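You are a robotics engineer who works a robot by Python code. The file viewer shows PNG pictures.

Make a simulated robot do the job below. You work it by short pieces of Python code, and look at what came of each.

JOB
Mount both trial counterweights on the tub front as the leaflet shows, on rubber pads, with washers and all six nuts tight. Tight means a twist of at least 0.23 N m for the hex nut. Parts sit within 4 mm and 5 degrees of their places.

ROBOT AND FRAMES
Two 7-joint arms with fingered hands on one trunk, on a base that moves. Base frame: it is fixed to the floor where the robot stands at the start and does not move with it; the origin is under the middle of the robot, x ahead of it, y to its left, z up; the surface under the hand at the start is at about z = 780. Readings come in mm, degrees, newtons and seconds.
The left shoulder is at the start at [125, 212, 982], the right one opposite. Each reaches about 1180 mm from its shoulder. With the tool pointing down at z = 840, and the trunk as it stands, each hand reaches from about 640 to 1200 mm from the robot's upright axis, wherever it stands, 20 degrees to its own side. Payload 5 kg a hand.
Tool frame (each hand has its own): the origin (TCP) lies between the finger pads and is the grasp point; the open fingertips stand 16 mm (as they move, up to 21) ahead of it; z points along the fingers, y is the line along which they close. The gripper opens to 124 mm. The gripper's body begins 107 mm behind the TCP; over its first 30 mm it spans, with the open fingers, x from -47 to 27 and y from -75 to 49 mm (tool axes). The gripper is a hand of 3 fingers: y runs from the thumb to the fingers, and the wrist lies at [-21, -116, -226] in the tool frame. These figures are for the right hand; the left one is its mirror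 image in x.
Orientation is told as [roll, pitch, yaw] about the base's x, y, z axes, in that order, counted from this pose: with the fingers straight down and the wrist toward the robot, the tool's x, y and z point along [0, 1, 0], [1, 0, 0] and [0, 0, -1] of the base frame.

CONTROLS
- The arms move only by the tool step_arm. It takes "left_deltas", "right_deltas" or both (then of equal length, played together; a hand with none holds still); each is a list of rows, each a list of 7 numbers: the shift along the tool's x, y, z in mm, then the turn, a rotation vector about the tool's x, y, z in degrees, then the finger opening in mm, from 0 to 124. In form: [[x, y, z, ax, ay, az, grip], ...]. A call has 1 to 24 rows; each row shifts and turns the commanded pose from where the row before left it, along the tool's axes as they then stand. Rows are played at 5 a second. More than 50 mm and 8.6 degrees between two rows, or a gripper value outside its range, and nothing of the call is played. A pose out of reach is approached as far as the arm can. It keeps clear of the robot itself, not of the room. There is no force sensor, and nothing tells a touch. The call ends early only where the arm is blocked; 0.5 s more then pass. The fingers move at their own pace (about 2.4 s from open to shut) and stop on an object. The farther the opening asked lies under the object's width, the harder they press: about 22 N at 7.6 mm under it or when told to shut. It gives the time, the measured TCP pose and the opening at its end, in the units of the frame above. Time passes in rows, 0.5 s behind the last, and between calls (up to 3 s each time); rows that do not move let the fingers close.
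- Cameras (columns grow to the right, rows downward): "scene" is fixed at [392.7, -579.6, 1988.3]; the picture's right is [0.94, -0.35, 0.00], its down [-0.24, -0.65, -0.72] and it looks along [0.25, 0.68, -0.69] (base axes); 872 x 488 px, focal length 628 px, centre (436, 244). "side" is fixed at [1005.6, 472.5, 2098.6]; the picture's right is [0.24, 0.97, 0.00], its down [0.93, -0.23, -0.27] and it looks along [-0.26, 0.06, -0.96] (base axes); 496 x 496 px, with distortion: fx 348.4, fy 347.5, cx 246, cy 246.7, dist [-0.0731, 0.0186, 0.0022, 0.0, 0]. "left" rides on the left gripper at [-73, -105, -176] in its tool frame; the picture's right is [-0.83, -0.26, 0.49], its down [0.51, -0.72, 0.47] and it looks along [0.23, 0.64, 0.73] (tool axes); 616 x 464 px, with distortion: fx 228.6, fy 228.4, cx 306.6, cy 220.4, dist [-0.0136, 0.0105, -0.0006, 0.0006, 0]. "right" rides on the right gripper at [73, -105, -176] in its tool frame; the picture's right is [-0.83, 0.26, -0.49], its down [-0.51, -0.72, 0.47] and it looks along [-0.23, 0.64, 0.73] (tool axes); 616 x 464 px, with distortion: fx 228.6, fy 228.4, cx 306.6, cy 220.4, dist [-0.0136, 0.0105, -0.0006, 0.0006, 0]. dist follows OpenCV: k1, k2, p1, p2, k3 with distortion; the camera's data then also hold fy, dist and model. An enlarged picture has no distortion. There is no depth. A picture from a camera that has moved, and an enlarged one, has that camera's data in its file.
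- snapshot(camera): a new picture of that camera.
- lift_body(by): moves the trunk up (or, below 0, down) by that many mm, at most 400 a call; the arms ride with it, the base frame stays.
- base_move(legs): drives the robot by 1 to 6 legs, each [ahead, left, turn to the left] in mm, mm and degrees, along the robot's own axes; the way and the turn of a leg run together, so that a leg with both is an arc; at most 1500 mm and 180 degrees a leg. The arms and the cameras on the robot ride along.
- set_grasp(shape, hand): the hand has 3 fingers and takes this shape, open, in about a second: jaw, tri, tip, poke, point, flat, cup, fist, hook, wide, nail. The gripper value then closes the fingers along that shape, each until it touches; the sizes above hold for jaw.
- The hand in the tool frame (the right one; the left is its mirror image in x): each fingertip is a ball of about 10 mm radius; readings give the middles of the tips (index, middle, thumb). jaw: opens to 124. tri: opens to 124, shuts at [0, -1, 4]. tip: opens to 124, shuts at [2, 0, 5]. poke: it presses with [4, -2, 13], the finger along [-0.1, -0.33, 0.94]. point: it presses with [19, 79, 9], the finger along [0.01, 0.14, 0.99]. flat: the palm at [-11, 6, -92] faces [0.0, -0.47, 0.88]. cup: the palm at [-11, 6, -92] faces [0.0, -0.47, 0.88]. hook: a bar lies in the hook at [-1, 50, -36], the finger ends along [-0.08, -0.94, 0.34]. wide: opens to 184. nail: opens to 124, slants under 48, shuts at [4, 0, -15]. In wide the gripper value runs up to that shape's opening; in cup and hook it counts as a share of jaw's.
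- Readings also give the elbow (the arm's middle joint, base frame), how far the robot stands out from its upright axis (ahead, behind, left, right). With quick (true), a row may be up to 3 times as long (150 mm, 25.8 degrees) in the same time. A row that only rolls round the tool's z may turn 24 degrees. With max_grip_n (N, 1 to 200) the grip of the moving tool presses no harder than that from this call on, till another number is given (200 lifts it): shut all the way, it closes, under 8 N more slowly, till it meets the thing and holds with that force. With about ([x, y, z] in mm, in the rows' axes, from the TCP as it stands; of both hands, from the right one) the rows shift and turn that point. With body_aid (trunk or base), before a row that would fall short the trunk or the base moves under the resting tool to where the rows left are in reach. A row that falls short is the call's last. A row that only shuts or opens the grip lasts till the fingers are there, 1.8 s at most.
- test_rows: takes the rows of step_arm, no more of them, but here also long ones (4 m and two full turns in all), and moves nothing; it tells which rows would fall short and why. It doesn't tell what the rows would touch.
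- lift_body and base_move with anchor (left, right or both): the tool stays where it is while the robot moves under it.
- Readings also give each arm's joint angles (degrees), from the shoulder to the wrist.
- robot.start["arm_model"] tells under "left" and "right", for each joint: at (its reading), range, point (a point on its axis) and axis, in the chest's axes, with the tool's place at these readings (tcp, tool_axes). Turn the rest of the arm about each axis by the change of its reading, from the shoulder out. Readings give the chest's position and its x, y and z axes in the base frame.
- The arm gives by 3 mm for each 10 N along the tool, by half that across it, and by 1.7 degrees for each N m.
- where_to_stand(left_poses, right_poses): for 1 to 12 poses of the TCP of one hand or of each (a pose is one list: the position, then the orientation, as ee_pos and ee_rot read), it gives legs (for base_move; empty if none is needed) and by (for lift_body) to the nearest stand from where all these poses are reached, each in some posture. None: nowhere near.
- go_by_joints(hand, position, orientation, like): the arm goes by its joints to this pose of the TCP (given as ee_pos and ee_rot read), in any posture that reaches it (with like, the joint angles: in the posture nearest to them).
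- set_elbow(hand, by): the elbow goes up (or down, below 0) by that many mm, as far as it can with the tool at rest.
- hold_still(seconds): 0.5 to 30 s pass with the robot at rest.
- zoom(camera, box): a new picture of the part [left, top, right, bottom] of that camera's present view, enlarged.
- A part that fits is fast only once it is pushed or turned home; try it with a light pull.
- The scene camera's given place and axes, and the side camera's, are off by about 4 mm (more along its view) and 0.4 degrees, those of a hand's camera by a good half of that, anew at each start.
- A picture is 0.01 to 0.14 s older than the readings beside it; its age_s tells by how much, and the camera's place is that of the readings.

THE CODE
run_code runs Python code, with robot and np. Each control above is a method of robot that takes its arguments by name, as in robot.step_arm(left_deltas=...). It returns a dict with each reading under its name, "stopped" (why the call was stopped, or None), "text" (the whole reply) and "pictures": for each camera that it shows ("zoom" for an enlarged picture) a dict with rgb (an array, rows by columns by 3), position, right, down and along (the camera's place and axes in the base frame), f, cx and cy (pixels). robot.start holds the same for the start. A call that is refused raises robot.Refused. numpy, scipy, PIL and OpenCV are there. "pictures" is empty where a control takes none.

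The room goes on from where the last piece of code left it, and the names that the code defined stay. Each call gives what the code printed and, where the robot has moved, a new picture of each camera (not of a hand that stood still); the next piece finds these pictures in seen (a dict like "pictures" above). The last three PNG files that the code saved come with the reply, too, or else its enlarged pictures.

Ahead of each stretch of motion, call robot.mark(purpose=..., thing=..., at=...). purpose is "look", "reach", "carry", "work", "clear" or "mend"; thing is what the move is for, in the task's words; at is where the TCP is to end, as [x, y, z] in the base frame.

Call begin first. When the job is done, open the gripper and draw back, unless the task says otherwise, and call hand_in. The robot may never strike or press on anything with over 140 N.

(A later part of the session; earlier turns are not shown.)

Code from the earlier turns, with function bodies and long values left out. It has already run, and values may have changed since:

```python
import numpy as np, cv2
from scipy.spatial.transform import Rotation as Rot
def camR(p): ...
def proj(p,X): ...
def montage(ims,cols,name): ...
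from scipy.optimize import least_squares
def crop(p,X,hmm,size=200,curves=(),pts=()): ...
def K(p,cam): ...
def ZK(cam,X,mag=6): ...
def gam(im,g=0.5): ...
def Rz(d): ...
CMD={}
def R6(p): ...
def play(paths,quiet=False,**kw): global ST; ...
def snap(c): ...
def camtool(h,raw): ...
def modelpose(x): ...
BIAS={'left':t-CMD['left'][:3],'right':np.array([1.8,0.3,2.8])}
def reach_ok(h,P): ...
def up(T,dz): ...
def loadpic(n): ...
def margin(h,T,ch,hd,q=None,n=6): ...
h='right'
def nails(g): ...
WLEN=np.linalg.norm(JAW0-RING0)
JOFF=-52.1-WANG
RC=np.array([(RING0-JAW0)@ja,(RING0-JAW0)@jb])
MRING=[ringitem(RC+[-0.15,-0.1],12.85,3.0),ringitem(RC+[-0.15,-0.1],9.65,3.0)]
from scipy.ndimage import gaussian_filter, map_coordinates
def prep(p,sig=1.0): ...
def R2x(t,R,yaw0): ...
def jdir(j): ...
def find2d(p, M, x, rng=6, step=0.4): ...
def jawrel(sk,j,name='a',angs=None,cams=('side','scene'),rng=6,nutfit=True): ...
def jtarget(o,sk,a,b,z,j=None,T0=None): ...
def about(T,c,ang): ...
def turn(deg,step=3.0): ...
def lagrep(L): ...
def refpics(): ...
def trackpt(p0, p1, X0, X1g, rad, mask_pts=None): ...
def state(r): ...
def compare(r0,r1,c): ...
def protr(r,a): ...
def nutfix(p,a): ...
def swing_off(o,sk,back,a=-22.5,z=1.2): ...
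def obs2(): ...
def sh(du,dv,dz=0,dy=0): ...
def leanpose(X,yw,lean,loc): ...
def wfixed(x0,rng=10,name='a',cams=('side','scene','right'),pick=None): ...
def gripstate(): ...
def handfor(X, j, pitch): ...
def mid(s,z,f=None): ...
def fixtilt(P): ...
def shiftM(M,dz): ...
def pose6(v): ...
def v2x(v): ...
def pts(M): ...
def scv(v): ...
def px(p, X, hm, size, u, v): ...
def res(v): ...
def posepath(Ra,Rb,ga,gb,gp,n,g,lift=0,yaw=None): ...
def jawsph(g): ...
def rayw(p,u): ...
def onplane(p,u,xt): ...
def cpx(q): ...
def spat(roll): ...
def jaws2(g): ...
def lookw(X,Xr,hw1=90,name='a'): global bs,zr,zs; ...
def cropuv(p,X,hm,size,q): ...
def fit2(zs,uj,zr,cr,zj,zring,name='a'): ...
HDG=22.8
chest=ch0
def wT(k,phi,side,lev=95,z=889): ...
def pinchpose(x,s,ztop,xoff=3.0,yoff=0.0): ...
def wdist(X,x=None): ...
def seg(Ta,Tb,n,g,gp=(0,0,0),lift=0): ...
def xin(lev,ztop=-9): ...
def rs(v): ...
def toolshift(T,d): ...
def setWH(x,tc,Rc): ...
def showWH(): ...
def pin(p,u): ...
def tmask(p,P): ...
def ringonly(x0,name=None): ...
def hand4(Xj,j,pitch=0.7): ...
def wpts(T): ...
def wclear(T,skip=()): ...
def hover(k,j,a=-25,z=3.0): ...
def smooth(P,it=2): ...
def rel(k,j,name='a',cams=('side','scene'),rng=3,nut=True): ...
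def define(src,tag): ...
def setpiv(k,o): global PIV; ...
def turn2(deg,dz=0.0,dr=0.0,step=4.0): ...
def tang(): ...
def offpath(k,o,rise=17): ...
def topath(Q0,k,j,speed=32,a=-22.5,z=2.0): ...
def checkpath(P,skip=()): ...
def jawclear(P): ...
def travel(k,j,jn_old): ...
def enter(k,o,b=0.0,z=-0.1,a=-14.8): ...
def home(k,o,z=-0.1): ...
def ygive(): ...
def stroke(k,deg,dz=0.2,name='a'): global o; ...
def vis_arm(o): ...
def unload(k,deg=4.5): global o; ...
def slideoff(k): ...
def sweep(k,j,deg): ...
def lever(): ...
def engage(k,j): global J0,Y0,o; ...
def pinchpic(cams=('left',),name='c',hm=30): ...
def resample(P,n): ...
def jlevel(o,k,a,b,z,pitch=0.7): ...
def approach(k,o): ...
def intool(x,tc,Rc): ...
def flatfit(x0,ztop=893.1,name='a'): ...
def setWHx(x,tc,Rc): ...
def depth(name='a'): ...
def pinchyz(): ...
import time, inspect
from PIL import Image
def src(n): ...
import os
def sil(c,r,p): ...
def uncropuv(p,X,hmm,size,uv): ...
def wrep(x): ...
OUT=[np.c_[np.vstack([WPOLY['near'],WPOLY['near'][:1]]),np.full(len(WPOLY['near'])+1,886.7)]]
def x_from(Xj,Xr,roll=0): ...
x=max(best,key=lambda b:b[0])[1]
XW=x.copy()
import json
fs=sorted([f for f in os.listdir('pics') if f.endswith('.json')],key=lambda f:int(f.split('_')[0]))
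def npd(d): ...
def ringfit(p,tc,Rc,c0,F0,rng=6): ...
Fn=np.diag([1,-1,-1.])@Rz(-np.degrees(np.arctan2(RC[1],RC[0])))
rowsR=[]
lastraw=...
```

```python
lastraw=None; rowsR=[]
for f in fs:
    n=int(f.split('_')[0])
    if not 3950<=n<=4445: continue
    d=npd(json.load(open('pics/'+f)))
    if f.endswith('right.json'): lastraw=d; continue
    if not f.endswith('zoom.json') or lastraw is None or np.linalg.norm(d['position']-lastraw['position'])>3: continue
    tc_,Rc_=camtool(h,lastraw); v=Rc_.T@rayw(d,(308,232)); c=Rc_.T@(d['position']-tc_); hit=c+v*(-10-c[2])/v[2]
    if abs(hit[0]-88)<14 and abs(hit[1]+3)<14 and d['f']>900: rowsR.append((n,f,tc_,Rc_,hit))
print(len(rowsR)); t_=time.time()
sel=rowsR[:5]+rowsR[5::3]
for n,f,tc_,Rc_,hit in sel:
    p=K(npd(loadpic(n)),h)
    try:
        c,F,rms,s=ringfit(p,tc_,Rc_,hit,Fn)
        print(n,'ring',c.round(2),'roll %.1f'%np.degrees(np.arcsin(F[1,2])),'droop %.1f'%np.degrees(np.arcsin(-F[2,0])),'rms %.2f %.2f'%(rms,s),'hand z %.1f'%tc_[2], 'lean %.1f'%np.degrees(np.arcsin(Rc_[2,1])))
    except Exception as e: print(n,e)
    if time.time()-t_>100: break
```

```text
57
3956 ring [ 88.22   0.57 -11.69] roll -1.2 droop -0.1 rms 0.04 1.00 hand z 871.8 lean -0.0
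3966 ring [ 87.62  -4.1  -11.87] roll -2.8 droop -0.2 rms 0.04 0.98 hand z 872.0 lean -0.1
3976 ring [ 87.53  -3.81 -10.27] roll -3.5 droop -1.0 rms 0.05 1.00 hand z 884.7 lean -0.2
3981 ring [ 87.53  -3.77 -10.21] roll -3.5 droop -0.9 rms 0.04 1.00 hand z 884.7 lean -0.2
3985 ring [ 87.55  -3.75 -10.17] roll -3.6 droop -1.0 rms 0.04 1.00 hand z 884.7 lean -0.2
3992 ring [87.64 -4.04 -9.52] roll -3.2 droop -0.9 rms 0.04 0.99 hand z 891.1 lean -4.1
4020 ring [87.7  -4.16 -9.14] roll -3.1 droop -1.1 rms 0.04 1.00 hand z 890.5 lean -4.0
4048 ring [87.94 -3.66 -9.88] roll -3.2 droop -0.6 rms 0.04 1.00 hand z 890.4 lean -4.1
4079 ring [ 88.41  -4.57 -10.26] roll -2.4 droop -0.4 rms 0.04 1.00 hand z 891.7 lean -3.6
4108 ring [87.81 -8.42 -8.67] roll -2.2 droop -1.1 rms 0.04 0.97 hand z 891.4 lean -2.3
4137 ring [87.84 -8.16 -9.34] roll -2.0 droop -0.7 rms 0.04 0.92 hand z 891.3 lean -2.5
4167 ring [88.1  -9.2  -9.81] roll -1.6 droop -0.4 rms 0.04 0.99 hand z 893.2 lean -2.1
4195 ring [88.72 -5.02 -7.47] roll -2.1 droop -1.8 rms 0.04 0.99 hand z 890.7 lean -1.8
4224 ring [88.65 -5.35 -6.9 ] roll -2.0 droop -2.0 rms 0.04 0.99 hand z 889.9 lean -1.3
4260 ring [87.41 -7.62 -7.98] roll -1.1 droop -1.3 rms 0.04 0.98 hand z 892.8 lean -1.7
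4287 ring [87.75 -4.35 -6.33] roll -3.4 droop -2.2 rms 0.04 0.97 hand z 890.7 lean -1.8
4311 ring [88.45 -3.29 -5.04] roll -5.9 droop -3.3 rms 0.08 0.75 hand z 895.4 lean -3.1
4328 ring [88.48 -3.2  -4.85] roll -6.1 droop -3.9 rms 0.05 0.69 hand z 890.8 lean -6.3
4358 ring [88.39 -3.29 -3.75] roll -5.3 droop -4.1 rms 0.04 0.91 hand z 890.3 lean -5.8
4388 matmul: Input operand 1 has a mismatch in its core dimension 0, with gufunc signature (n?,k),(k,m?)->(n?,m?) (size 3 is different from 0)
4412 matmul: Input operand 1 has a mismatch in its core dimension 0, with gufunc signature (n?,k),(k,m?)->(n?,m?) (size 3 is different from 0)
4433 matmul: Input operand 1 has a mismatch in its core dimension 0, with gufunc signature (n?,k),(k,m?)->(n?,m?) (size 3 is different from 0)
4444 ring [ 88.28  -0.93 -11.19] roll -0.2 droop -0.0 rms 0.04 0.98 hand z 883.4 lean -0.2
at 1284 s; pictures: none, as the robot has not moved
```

```python
lastraw=None; rowsR2=[]
for f in fs:
    n=int(f.split('_')[0])
    if not 4440<=n<=4600: continue
    d=npd(json.load(open('pics/'+f)))
    if f.endswith('right.json'): lastraw=d; continue
    if not f.endswith('zoom.json') or lastraw is None or np.linalg.norm(d['position']-lastraw['position'])>3: continue
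    tc_,Rc_=camtool(h,lastraw); v=Rc_.T@rayw(d,(308,232)); c=Rc_.T@(d['position']-tc_); hit=c+v*(-10-c[2])/v[2]
    if abs(hit[0]-88)<14 and abs(hit[1]+3)<14 and d['f']>900: rowsR2.append((n,f,tc_,Rc_,hit))
for n,f,tc_,Rc_,hit in rowsR2:
    p=K(npd(loadpic(n)),h)
    try:
        c,F,rms,s=ringfit(p,tc_,Rc_,hit,Fn)
        print(n,'ring',c.round(2),'roll %.1f'%np.degrees(np.arcsin(F[1,2])),'droop %.1f'%np.degrees(np.arcsin(-F[2,0])),'rms %.2f %.2f'%(rms,s),'hand',tc_.round(1), 'lean %.1f'%np.degrees(np.arcsin(Rc_[2,1])))
    except Exception as e: print(n,'-')
XF=XW.copy(); XF[3:5]=0; XF[2]=892.7
for s in (77,84,90):
  for lean in (0,5):
    G=leanpinch(XF,s,lean,-2.8,-8.8); G[5]%=360; print(s,lean,G.round(1),margin(h,G,chest,HDG))
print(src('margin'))
```

```text
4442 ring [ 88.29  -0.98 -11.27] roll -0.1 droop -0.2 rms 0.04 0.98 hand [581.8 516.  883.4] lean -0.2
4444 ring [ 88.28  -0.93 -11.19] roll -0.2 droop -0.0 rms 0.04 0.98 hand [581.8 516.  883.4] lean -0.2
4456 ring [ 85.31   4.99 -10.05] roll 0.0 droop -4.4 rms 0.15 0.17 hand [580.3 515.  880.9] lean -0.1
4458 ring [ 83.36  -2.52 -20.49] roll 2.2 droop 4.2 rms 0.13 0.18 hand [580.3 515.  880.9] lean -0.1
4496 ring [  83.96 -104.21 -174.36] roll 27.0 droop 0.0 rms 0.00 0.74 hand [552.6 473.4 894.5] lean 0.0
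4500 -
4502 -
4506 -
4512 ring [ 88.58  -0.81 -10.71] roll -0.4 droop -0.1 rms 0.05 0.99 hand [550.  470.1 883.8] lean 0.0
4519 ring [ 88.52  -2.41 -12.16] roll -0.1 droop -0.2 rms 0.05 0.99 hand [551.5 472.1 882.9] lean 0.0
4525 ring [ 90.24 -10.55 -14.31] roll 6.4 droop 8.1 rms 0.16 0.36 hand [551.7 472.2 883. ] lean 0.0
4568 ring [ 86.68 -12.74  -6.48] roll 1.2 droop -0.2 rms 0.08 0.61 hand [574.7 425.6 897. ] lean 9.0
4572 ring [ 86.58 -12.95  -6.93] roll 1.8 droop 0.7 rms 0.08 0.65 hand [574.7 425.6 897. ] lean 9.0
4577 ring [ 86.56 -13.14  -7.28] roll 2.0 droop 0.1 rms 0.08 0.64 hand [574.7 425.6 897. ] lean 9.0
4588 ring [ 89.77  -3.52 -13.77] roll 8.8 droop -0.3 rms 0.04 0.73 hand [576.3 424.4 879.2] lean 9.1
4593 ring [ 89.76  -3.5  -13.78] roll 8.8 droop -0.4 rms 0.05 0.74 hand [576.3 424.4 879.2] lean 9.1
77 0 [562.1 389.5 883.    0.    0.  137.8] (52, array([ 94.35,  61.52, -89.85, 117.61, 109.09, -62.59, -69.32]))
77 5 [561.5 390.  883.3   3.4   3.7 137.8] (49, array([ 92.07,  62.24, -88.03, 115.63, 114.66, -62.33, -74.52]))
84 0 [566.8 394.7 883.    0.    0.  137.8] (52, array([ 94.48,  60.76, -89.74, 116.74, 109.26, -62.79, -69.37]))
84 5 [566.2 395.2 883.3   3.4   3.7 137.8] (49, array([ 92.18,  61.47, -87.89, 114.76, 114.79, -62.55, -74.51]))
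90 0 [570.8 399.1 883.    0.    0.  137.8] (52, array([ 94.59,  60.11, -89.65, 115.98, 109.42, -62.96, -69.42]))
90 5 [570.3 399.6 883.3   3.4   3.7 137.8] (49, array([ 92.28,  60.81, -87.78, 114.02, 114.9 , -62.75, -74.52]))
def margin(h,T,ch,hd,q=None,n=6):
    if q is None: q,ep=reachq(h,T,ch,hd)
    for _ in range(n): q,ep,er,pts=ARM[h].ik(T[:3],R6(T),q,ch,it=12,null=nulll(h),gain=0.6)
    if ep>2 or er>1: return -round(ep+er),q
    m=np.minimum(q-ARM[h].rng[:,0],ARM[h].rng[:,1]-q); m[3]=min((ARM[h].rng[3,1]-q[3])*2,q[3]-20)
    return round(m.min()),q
at 1284 s; pictures: none, as the robot has not moved
```

```python
names=set(os.listdir('pics'))
mv=[n for n in range(2700,3960) if '%d_right.png'%n in names and '%d_scene.png'%n in names]
print(len(mv),mv)
from PIL import ImageDraw
def sheet(ns,name,box=(150,150,480,400),cols=6,sc=0.9):
    ims=[]
    for n in ns:
        im=Image.open('pics/%d_right.png'%n).convert('RGB').crop(box); im=im.resize((int(im.width*sc),int(im.height*sc)),Image.LANCZOS); ImageDraw.Draw(im).text((3,3),str(n),fill=(255,255,0)); ims.append(gam(np.array(im),0.8))
    montage(ims,cols,name)
sheet(mv[-72:-36],'a'); sheet(mv[-36:],'b')
```

```text
89 [2710, 2721, 2732, 2734, 2745, 2756, 2769, 2775, 2784, 2786, 2801, 2811, 2823, 2833, 2843, 2876, 2885, 2895, 2904, 2947, 2956, 2970, 2983, 2992, 2997, 3022, 3039, 3054, 3060, 3074, 3085, 3097, 3107, 3121, 3142, 3167, 3177, 3186, 3241, 3273, 3282, 3307, 3318, 3343, 3353, 3374, 3381, 3394, 3443, 3462, 3474, 3493, 3504, 3514, 3524, 3551, 3567, 3576, 3586, 3612, 3628, 3634, 3645, 3658, 3672, 3678, 3689, 3713, 3732, 3750, 3756, 3774, 3791, 3798, 3811, 3826, 3841, 3854, 3862, 3873, 3893, 3906, 3912, 3920, 3922, 3928, 3930, 3936, 3958]
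at 1284 s; pictures: a.png, b.png
```

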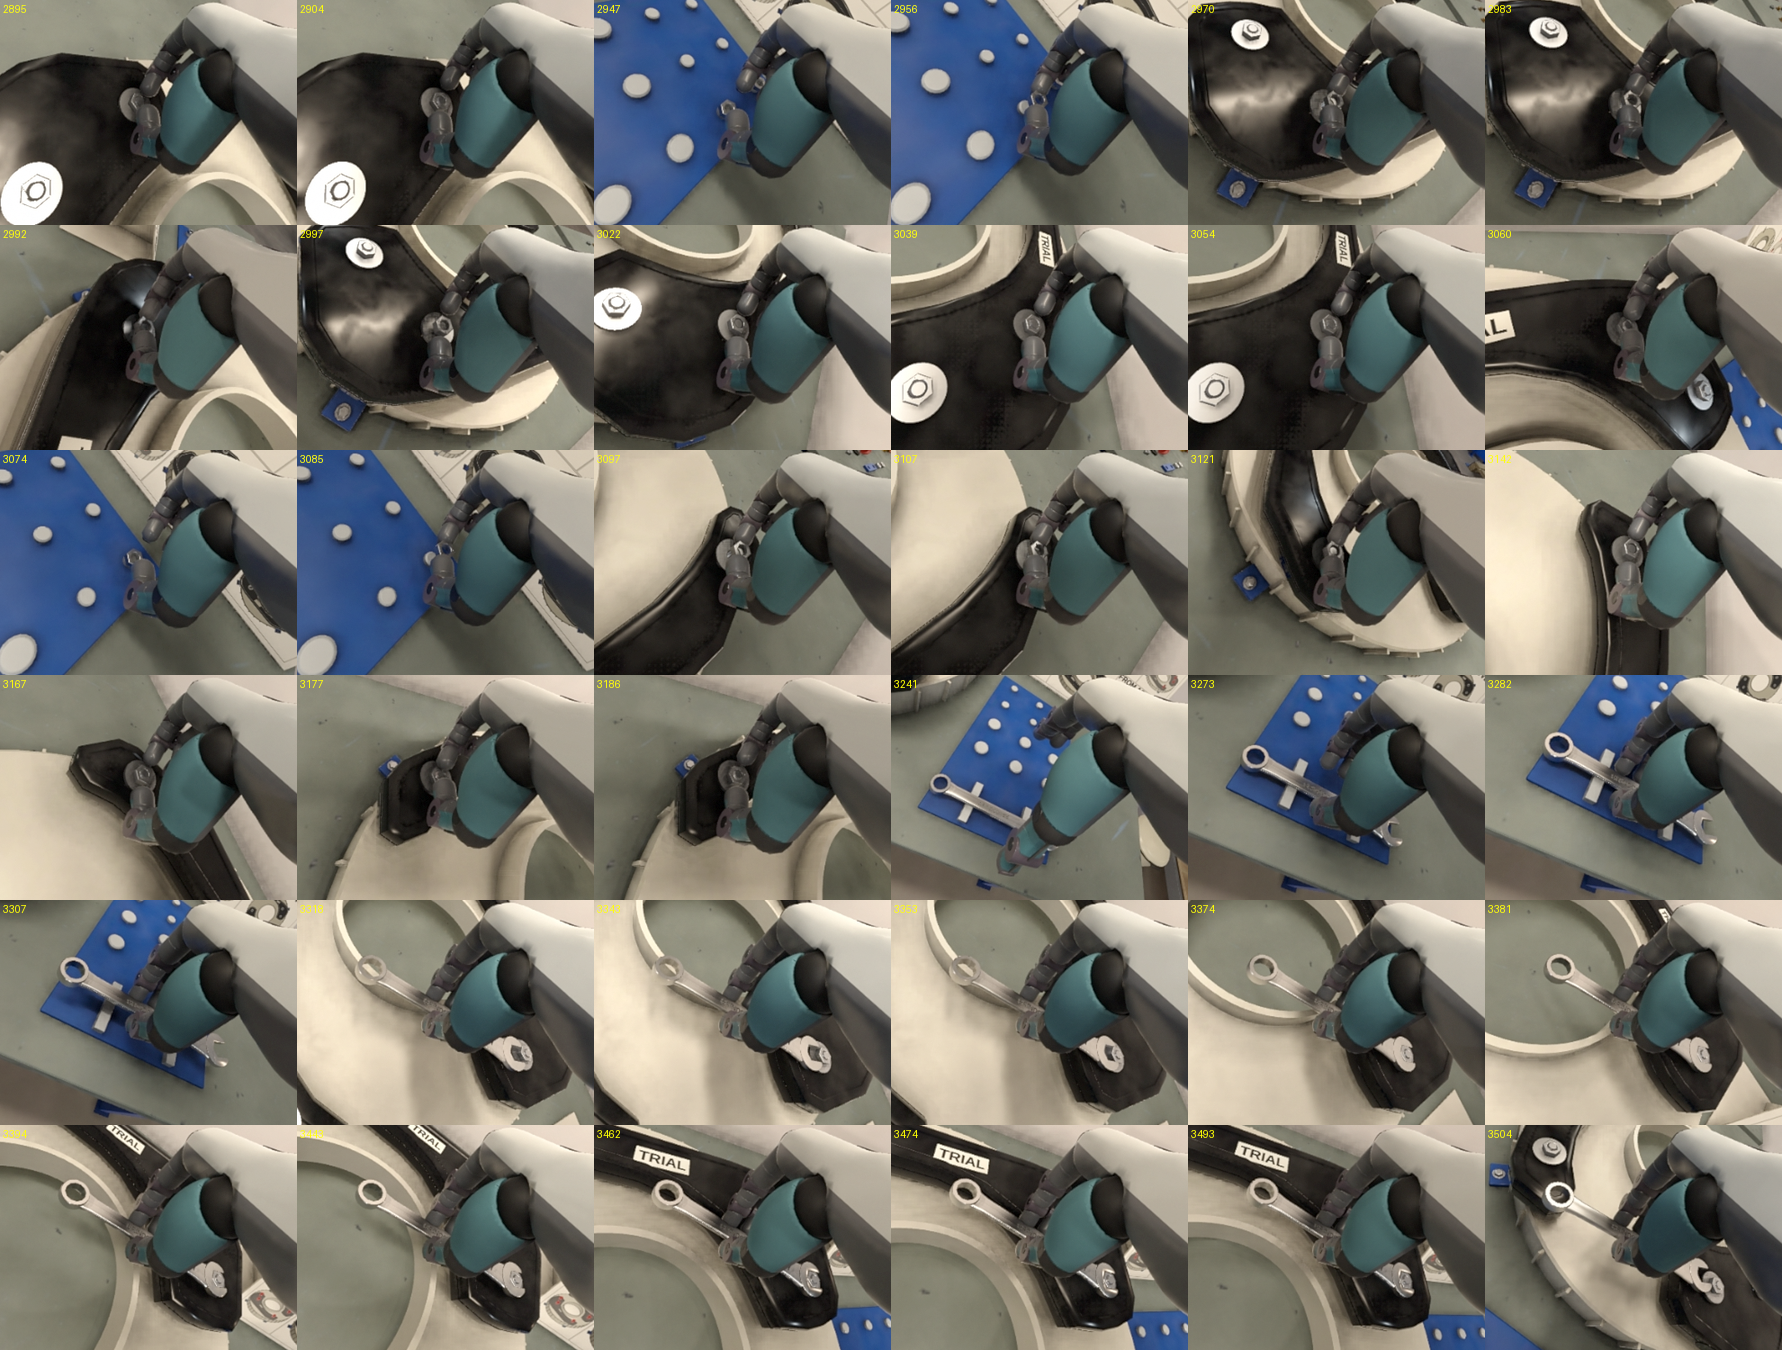

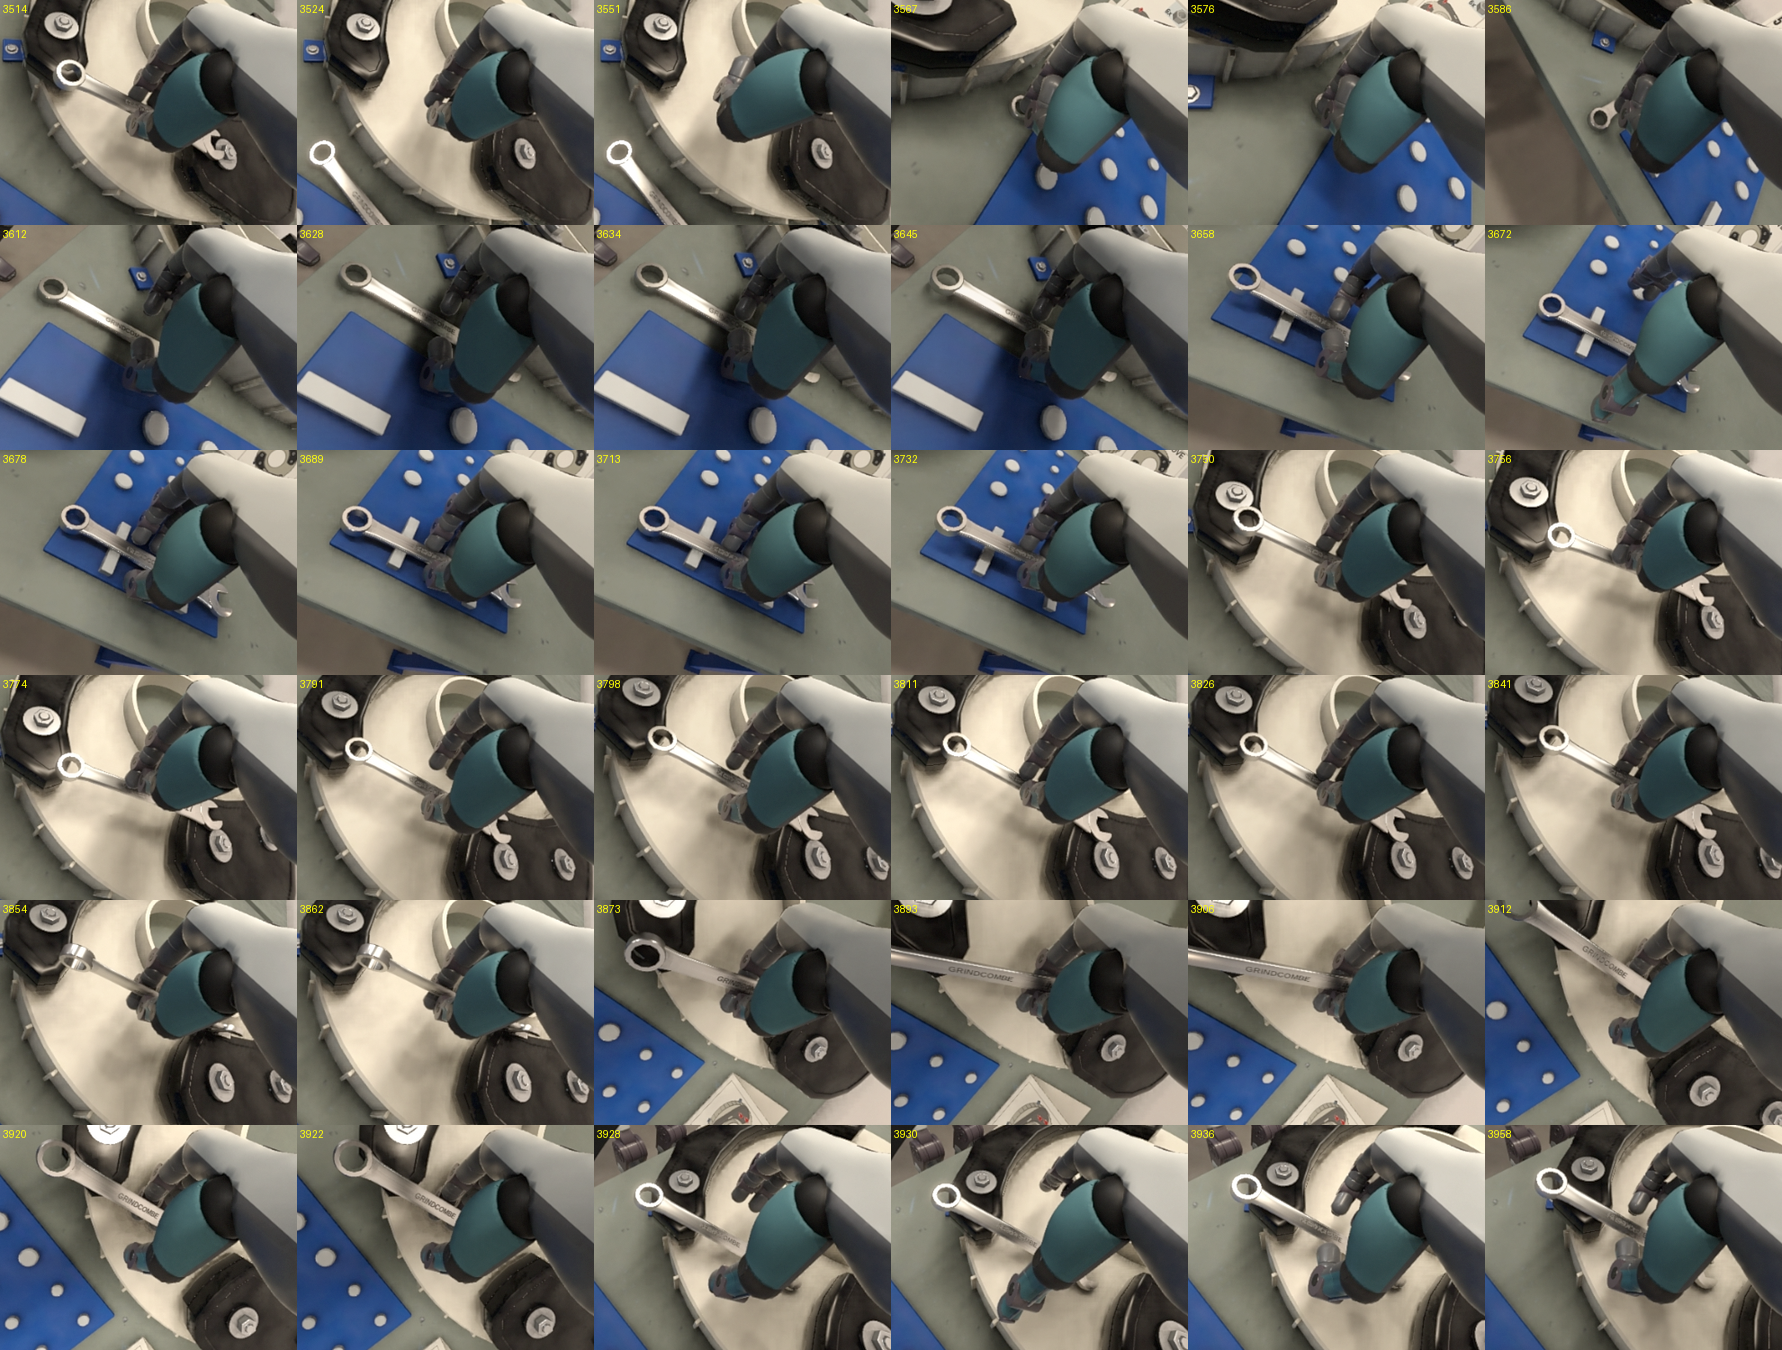

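```python
lastraw=None; rowsR3=[]
for f in fs:
    n=int(f.split('_')[0])
    if not 3270<=n<=3865: continue
    d=npd(json.load(open('pics/'+f)))
    if f.endswith('right.json'): lastraw=d; continue
    if not f.endswith('zoom.json') or lastraw is None or np.linalg.norm(d['position']-lastraw['position'])>3: continue
    tc_,Rc_=camtool(h,lastraw); v=Rc_.T@rayw(d,(308,232)); c=Rc_.T@(d['position']-tc_); zz=-8 if 3600<n<3670 else 3; hit=c+v*(zz-c[2])/v[2]
    if abs(hit[0]-88)<25 and abs(hit[1]+3)<25 and d['f']>900: rowsR3.append((n,f,tc_,Rc_,hit))
print(len(rowsR3)); t_=time.time(); lastm=None
for n,f,tc_,Rc_,hit in rowsR3:
    m=max([q for q in mv if q<n])
    if m==lastm: continue
    p=K(npd(loadpic(n)),h)
    try:
        res_=[ringfit(p,tc_,Rc_,hit+(hit-Rc_.T@(p['position']-tc_))*k_,Fn) for k_ in (0,0.035)]
        c,F,rms,s=min(res_,key=lambda r:r[2])
        print(m,n,'ring',c.round(1),'roll %.1f'%np.degrees(np.arcsin(F[1,2])),'droop %.1f'%np.degrees(np.arcsin(-F[2,0])),'rms %.2f %.2f'%(rms,s),'top~ %.1f'%(c[2]+3+F[2,0]*(c[0]-2)),'lean %.1f'%np.degrees(np.arcsin(Rc_[2,1])))
        if rms<0.07: lastm=m
    except Exception as e: print(n,'-')
    if time.time()-t_>200: break
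```

```text
52
3282 3285 ring [77.2 -0.8  0.8] roll 2.0 droop -0.1 rms 0.04 0.92 top~ 3.9 lean 0.2
3311 -
3307 3317 ring [77.  -0.1 -2.5] roll 1.9 droop 2.3 rms 0.05 0.78 top~ -2.5 lean 0.1
3318 3322 ring [77.  -0.2 -2.6] roll 2.0 droop 2.2 rms 0.04 0.55 top~ -2.5 lean 0.1
3348 -
3353 3358 ring [76.8 -0.5 -3. ] roll 1.7 droop 2.7 rms 0.04 0.78 top~ -3.5 lean 0.1
3374 3379 ring [77.1  0.1 -3.7] roll 0.9 droop 3.3 rms 0.04 0.95 top~ -4.9 lean 0.2
3386 -
3381 3392 ring [77.  -0.5 -3.9] roll 1.1 droop 3.1 rms 0.05 0.69 top~ -5.0 lean 0.2
3394 3397 ring [77.  -0.4 -3.8] roll 1.0 droop 3.1 rms 0.05 0.68 top~ -4.9 lean 0.2
3443 3447 ring [77.4 -0.3 -2.4] roll 0.9 droop 2.5 rms 0.05 0.67 top~ -2.7 lean 0.3
3466 -
3478 -
3489 -
3493 3499 ring [76.5 -3.  -3.4] roll 2.6 droop 3.4 rms 0.04 0.75 top~ -4.8 lean 0.4
3504 3509 ring [77.5 -8.2 -4.6] roll 3.4 droop 3.4 rms 0.04 0.76 top~ -6.1 lean -0.0
3514 3519 ring [82.5  1.9  1.7] roll -0.6 droop 2.7 rms 0.16 0.48 top~ 0.9 lean -0.1
3620 -
3612 3623 ring [ 97.4   3.9 -10.7] roll 3.2 droop 1.2 rms 0.05 0.77 top~ -9.7 lean 2.9
3634 3644 ring [ 97.1  -1.4 -12.3] roll 1.9 droop 0.9 rms 0.05 0.61 top~ -10.8 lean 3.1
3645 3657 ring [ 96.8  -2.8 -15.2] roll 1.9 droop 2.5 rms 0.04 0.85 top~ -16.4 lean 0.2
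3671 -
3677 -
3678 3684 ring [86.6 -1.9  6.1] roll -1.0 droop -2.6 rms 0.10 0.46 top~ 13.0 lean 2.1
3689 3712 ring [85.8 -4.6  1.5] roll 1.7 droop 0.7 rms 0.12 0.49 top~ 3.4 lean 2.1
3722 -
3713 3726 ring [87.9 -6.7  0.7] roll 3.4 droop -0.2 rms 0.05 0.97 top~ 4.0 lean 2.1
3732 3741 ring [87.5 -7.1 -0.3] roll 4.1 droop 1.3 rms 0.04 0.98 top~ 0.8 lean 1.9
3750 3755 ring [88.2  0.2  5.6] roll -1.1 droop 16.1 rms 0.15 0.29 top~ -15.2 lean 2.1
3765 -
3780 -
3790 -
3791 3797 ring [84.4 -0.  -3.1] roll 2.9 droop 1.0 rms 0.04 0.67 top~ -1.6 lean 2.1
3803 -
3808 -
3833 -
3826 3838 ring [83.8 -1.2 -6.3] roll 1.7 droop 0.8 rms 0.04 0.75 top~ -4.4 lean 2.1
3841 3846 ring [82.3  2.1  3. ] roll -1.7 droop 1.8 rms 0.09 0.53 top~ 3.5 lean 2.1
3841 3851 ring [85.   8.8 12.9] roll -1.3 droop -2.0 rms 0.14 0.31 top~ 18.9 lean 2.1
3854 3858 ring [86.9 28.8 16.6] roll -7.7 droop -3.8 rms 0.16 0.39 top~ 25.3 lean 2.1
at 1284 s; pictures: none, as the robot has not moved
```

```python
Xr=XW[:3]+modelpose(XW)@np.r_[RC,3]; ax=XW[5]-JOFF; u_=jdir(ax); v_=jdir(ax+90)
def pushT(d,z=869.8):
    T=np.r_[Xr[:2]+((d-15)*u_-2.8*v_)[:2],z,0,0,ax+90]; T[:3]-=BIAS[h]; return T
T0=CMD[h][:6].copy(); A0=up(T0,14); A1=pushT(-16,899)
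Pa=np.vstack([np.r_[T0,0],np.r_[up(T0,3),0],np.r_[up(T0,8),0],seg(A0,A1,14,0,gp=(4,-2,-9),lift=10)])
Pb=np.array([np.r_[pushT(d,z),0] for d,z in ((-17,888),(-16,877),(-13,871),(-9,869.8))])
Pp=np.vstack([Pa,Pb]); print(len(Pp),Pp[-1].round(1)); reach_ok(h,Pp)
print([margin(h,q[:6],chest,HDG)[0] for q in Pp[::3]], margin(h,pushT(15),chest,HDG))
# clearance of the fingers from the wrench on the way
Rw=modelpose(XW); WP=np.array([XW[:3]+Rw@np.r_[RC*(1-s/WLEN),0] for s in np.linspace(0,WLEN,40)])
for q in Pp[2::2]:
    R=R6(q[:6]); print(round(min(np.linalg.norm(WP-(q[:3]+BIAS[h]+R@np.array(n[:3])),axis=1).min()-n[3] for n in nails(0)),1),end=' ')
```

```text
22 [495.3 307.6 869.3   0.    0.  137.8   0. ]
[10, 8, 9, 14, 22, 26, 28, 31] (36, array([ 91.68,  70.55, -91.78, 125.86, 106.67, -59.9 , -71.22]))
11.2 15.8 17.5 20.9 22.6 22.4 21.2 27.9 27.9 12.5
at 1284 s; pictures: scene, side
```

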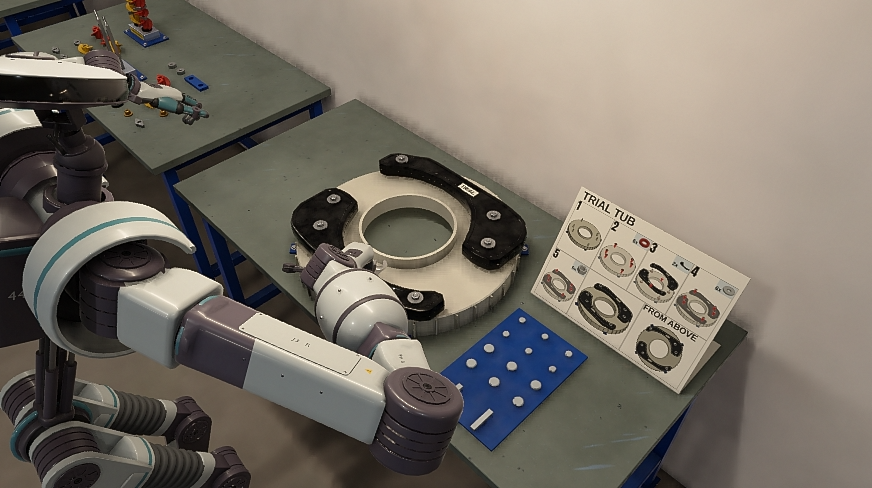

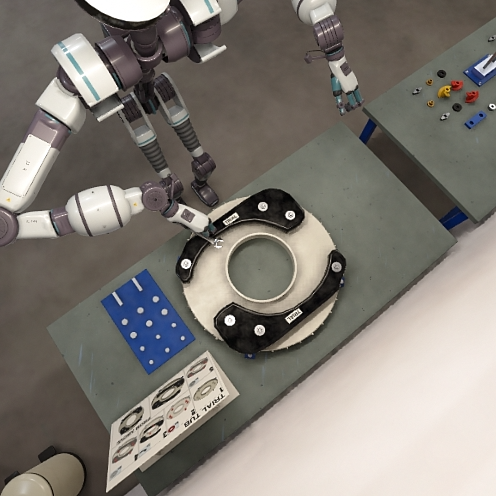

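```python
ex=R6(T0)[:,0]
def upx(d,x_): Q=up(T0,d); Q[:3]+=ex*x_; return Q
Pa=np.vstack([np.r_[T0,0],np.r_[upx(2.5,1.5),0],np.r_[upx(8,3),0],seg(upx(15,3),A1,14,0,gp=(4,-2,-9),lift=10)])
robot.mark(purpose='mend',thing='wrench',at=[float(v) for v in A1[:3].round(0)])
play({h:Pa})
x,tc,Rc=wfixed(XW,rng=6); wrep(x)
```

```text
t 1287.6 right at [490.2  302.3  899.5    0.29  -0.13 138.  ] err [-0.37 -0.12  1.    0.29 -0.13  0.24] grip 0.0 tips [[7.9, 2.5, -16.8], [-12.1, -2.9, -70.0], [2.1, -9.5, -17.7]] q [111.5, 74.2, -112.0, 130.8, 111.0, -55.9, -73.1] elbow [496.8, -173.3, 1263.7]
   side jaw 0.81 [ 0.9  0.5 -0.3]
   side ring 0.75 [-0.4 -0.1  0.2]
   scene jaw 0.43 [-1.9  3.   2.5]
   scene ring 0.5 [-0.2  2.   1.6]
   right jaw 0.74 [-0.5 -1.1 -2.2]
   right ring 0.24 [-4.1  1.7  1.6]
wrench [635.23 467.03 891.27  -0.96  -1.67  61.62] ring [507.58 328.11 892.86] fit 0.72 in tool jaw [-219.5    1.5    7.2] ring [-30.8   3.1   4.9]
roll 1.9 pitch 0.4 axis 47.5
70 [884.4 884.6 884.8] [33.5 30.9 28.4] top in tool [-100.8    2.4    8.1]
76 [884.4 884.6 884.8] [28.  25.5 23. ] top in tool [-106.8    2.4    8. ]
82 [884.5 884.7 884.9] [22.6 20.1 17.5] top in tool [-112.8    2.3    8. ]
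88 [884.5 884.7 884.9] [17.2 14.6 12.1] top in tool [-118.8    2.3    8. ]
94 [884.6 884.8 885. ] [11.7  9.2  6.7] top in tool [-124.8    2.2    8. ]
100 [884.6 884.8 885. ] [6.3 3.7 1.2] top in tool [-130.8    2.2    7.9]
106 [884.7 884.9 885.1] [ 0.8 -1.7 -4.2] top in tool [-136.8    2.2    7.9]
112 [884.7 884.9 885.1] [-4.6 -7.1 -9.7] top in tool [-142.8    2.1    7.9]
118 [884.7 884.9 885.1] [-10.  -12.6 -15.1] top in tool [-148.8    2.1    7.9]
124 [884.8 885.  885.2] [-15.5 -18.  -20.5] top in tool [-154.8    2.     7.8]
at 1288 s; pictures: scene, right, side, a.png
```

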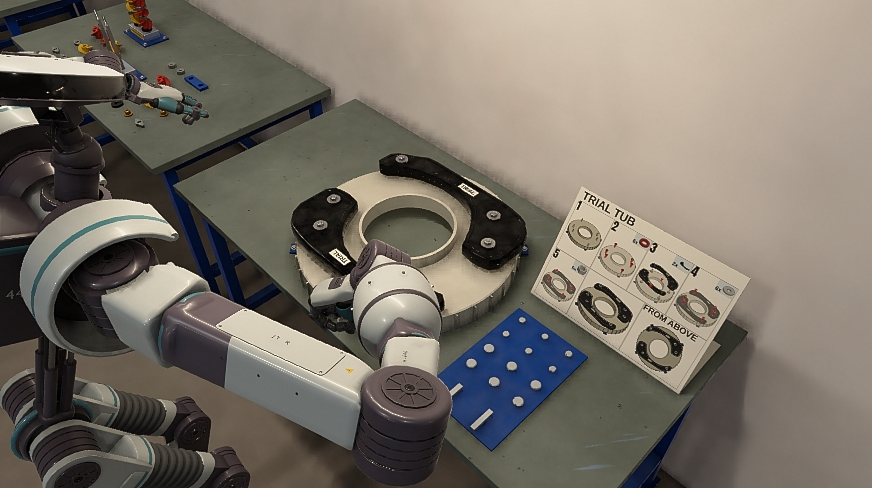

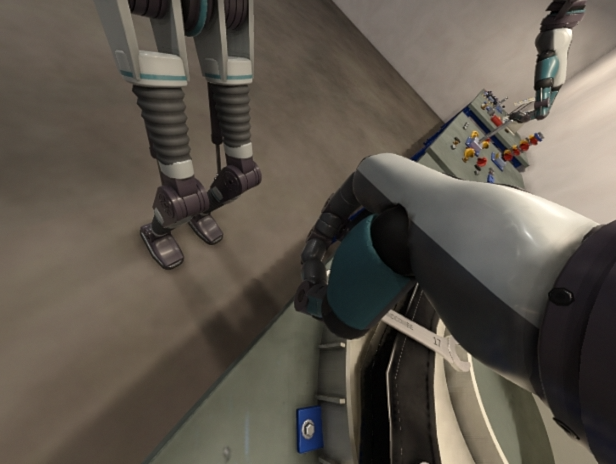

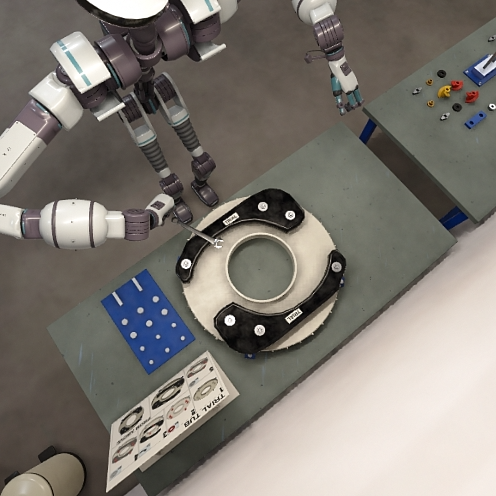

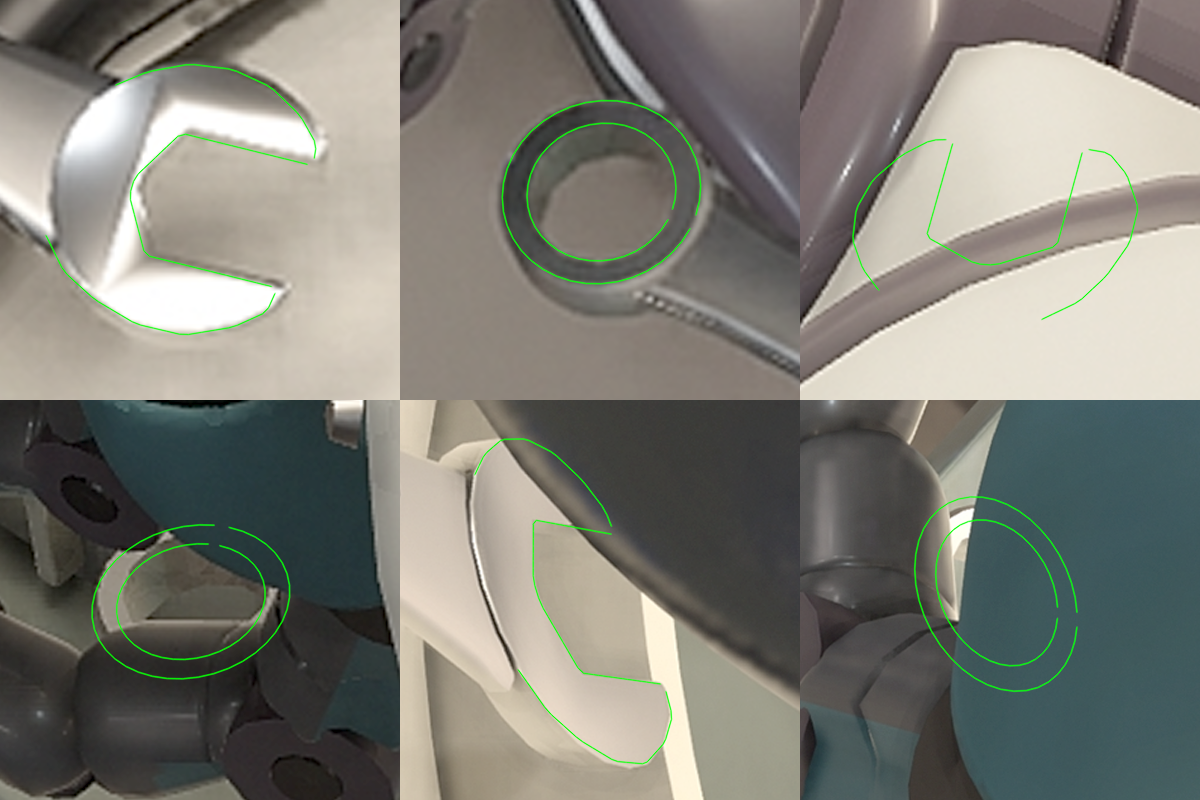

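```python
XW=x.copy()
Pb=np.array([CMD[h]]+[np.r_[pushT(d,z),0] for d,z in ((-17,889),(-16,878),(-12,871),(-6,869.8),(-1,869.8),(3,869.8),(7,869.8),(11,869.8),(14,869.8),(15,869.8))])
robot.mark(purpose='mend',thing='wrench',at=[float(v) for v in Pb[-1,:3].round(0)])
play({h:Pb})
x0=XW.copy(); x0[:3]+=15*u_
x,tc,Rc=wfixed(x0,rng=8,cams=('side','right')); wrep(x)
```

```text
t 1290.1 right at [511.6  323.9  869.7    0.22  -0.06 137.9 ] err [ 0.19 -1.47  0.4   0.22 -0.06  0.14] grip 0.0 tips [[7.2, 2.6, -16.5], [-12.1, -2.9, -70.0], [3.2, -9.8, -17.5]] q [110.3, 69.3, -113.3, 126.0, 111.3, -53.2, -74.3] elbow [526.3, -139.2, 1257.8]
   side jaw 0.37 [-7.8 -7.9  2.3]
   side ring 0.51 [-1.9 -8.8  1.7]
   right jaw 0.21 [ 4.9 -4.  -4. ]
   right ring 0.23 [ 8.7 -4.2 -5.1]
wrench [645.31 478.13 891.27  -0.96  -1.67  61.62] ring [517.67 339.21 892.86] fit 0.00 in tool jaw [-205.2    4.6  -21. ] ring [-16.5   6.  -23. ]
roll 1.9 pitch 0.4 axis 47.5
70 [884.4 884.6 884.8] [19.9 17.4 14.8] top in tool [-86.5   5.4 -20. ]
76 [884.4 884.6 884.8] [14.5 11.9  9.4] top in tool [-92.5   5.3 -20. ]
82 [884.5 884.7 884.9] [9.  6.5 4. ] top in tool [-98.5   5.3 -20. ]
88 [884.5 884.7 884.9] [ 3.6  1.1 -1.5] top in tool [-104.5    5.3  -20.1]
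94 [884.6 884.8 885. ] [-1.9 -4.4 -6.9] top in tool [-110.5    5.2  -20.1]
100 [884.6 884.8 885. ] [ -7.3  -9.8 -12.4] top in tool [-116.5    5.2  -20.1]
106 [884.7 884.9 885.1] [-12.7 -15.3 -17.8] top in tool [-122.5    5.1  -20.1]
112 [884.7 884.9 885.1] [-18.2 -20.7 -23.2] top in tool [-128.5    5.1  -20.2]
118 [884.7 884.9 885.1] [-23.6 -25.1 -23.9] top in tool [-134.5    5.1  -20.2]
124 [884.8 885.  885.2] [-20.4 -19.2 -18. ] top in tool [-140.5    5.   -20.2]
at 1294 s; pictures: scene, right, side, a.png
```

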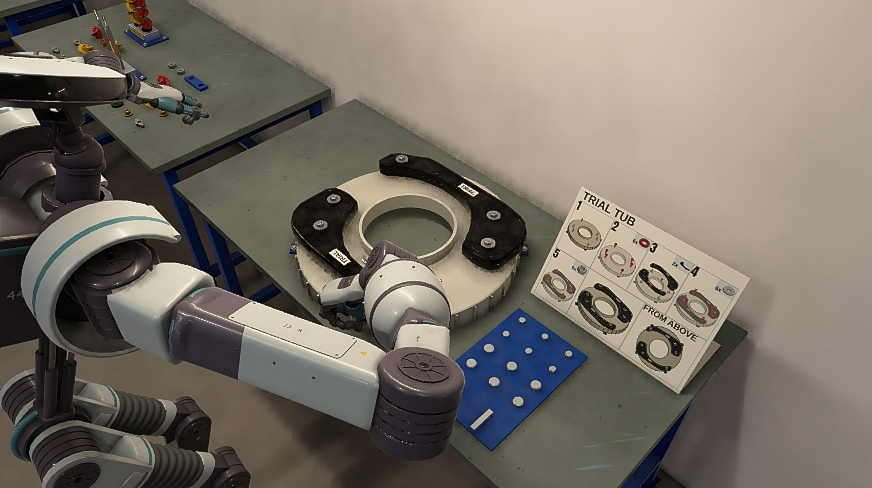

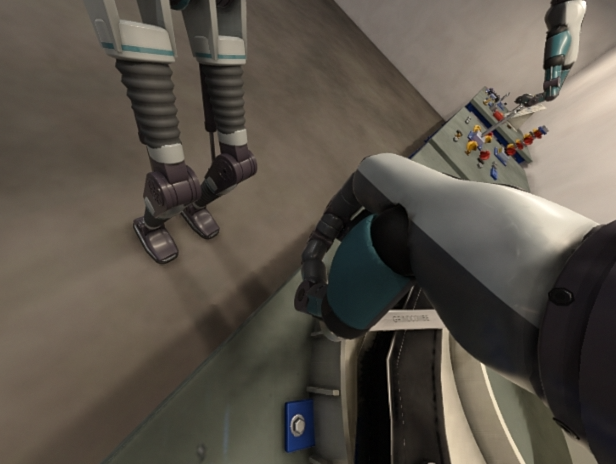

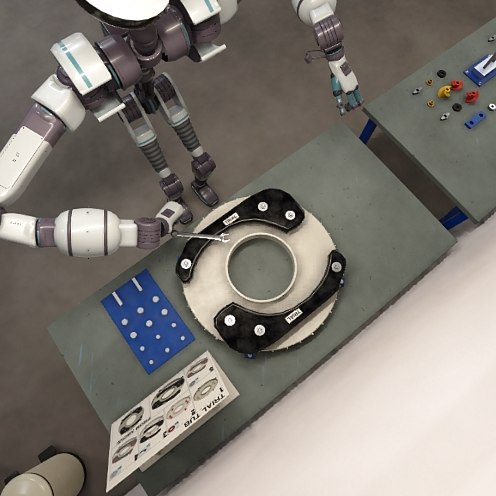

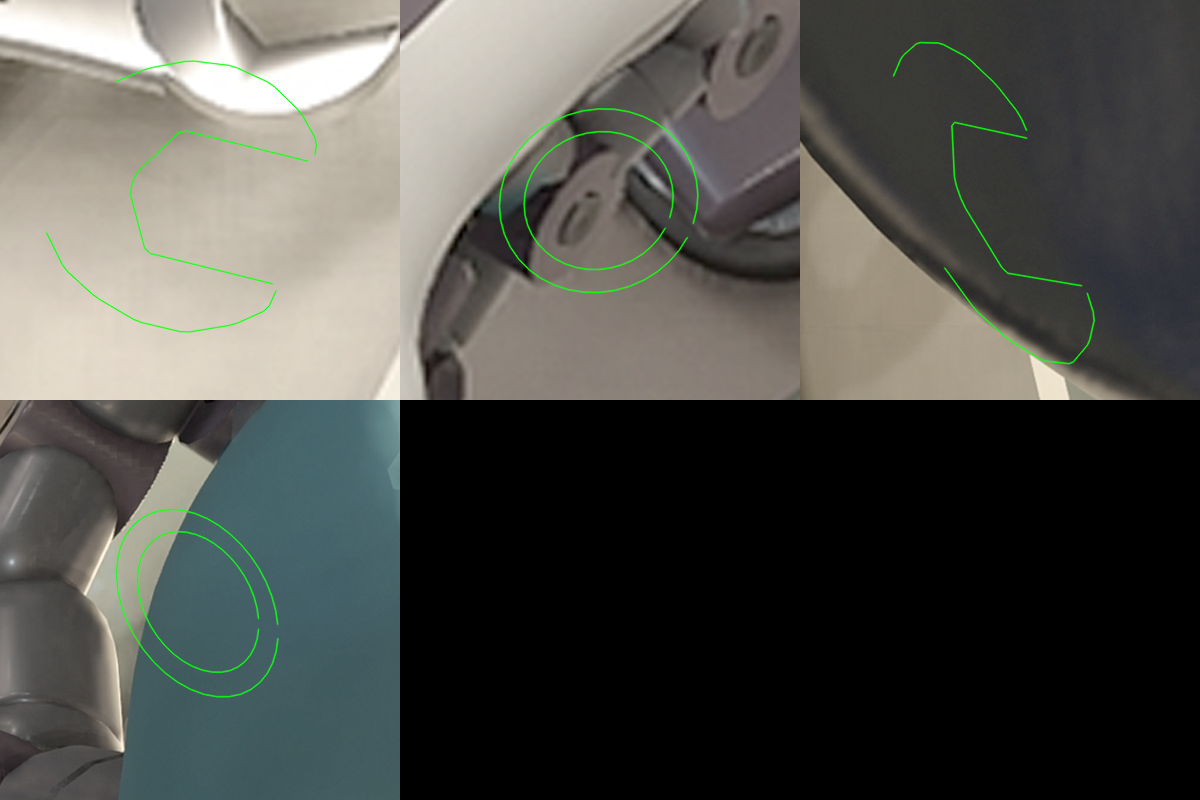

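```python
Xc=np.r_[585,420,890.]
zs=ZK('side',Xc,4.5); zc=ZK('scene',np.r_[540,340,890.],6)
montage([gam(crop(zs,Xc,130,900,OUT)[0],0.6),gam(crop(zc,np.r_[540,340,890.],80,900,[])[0],0.6)],2,'a')
zr=K(robot.zoom(camera=h,box=[280,240,480,390])['pictures']['zoom'],h)
Image.fromarray(gam(zr['rgb'],0.7)).resize((1232,924),Image.LANCZOS).save('b.png')
```

```text
at 1300 s; pictures: a.png, b.png
```

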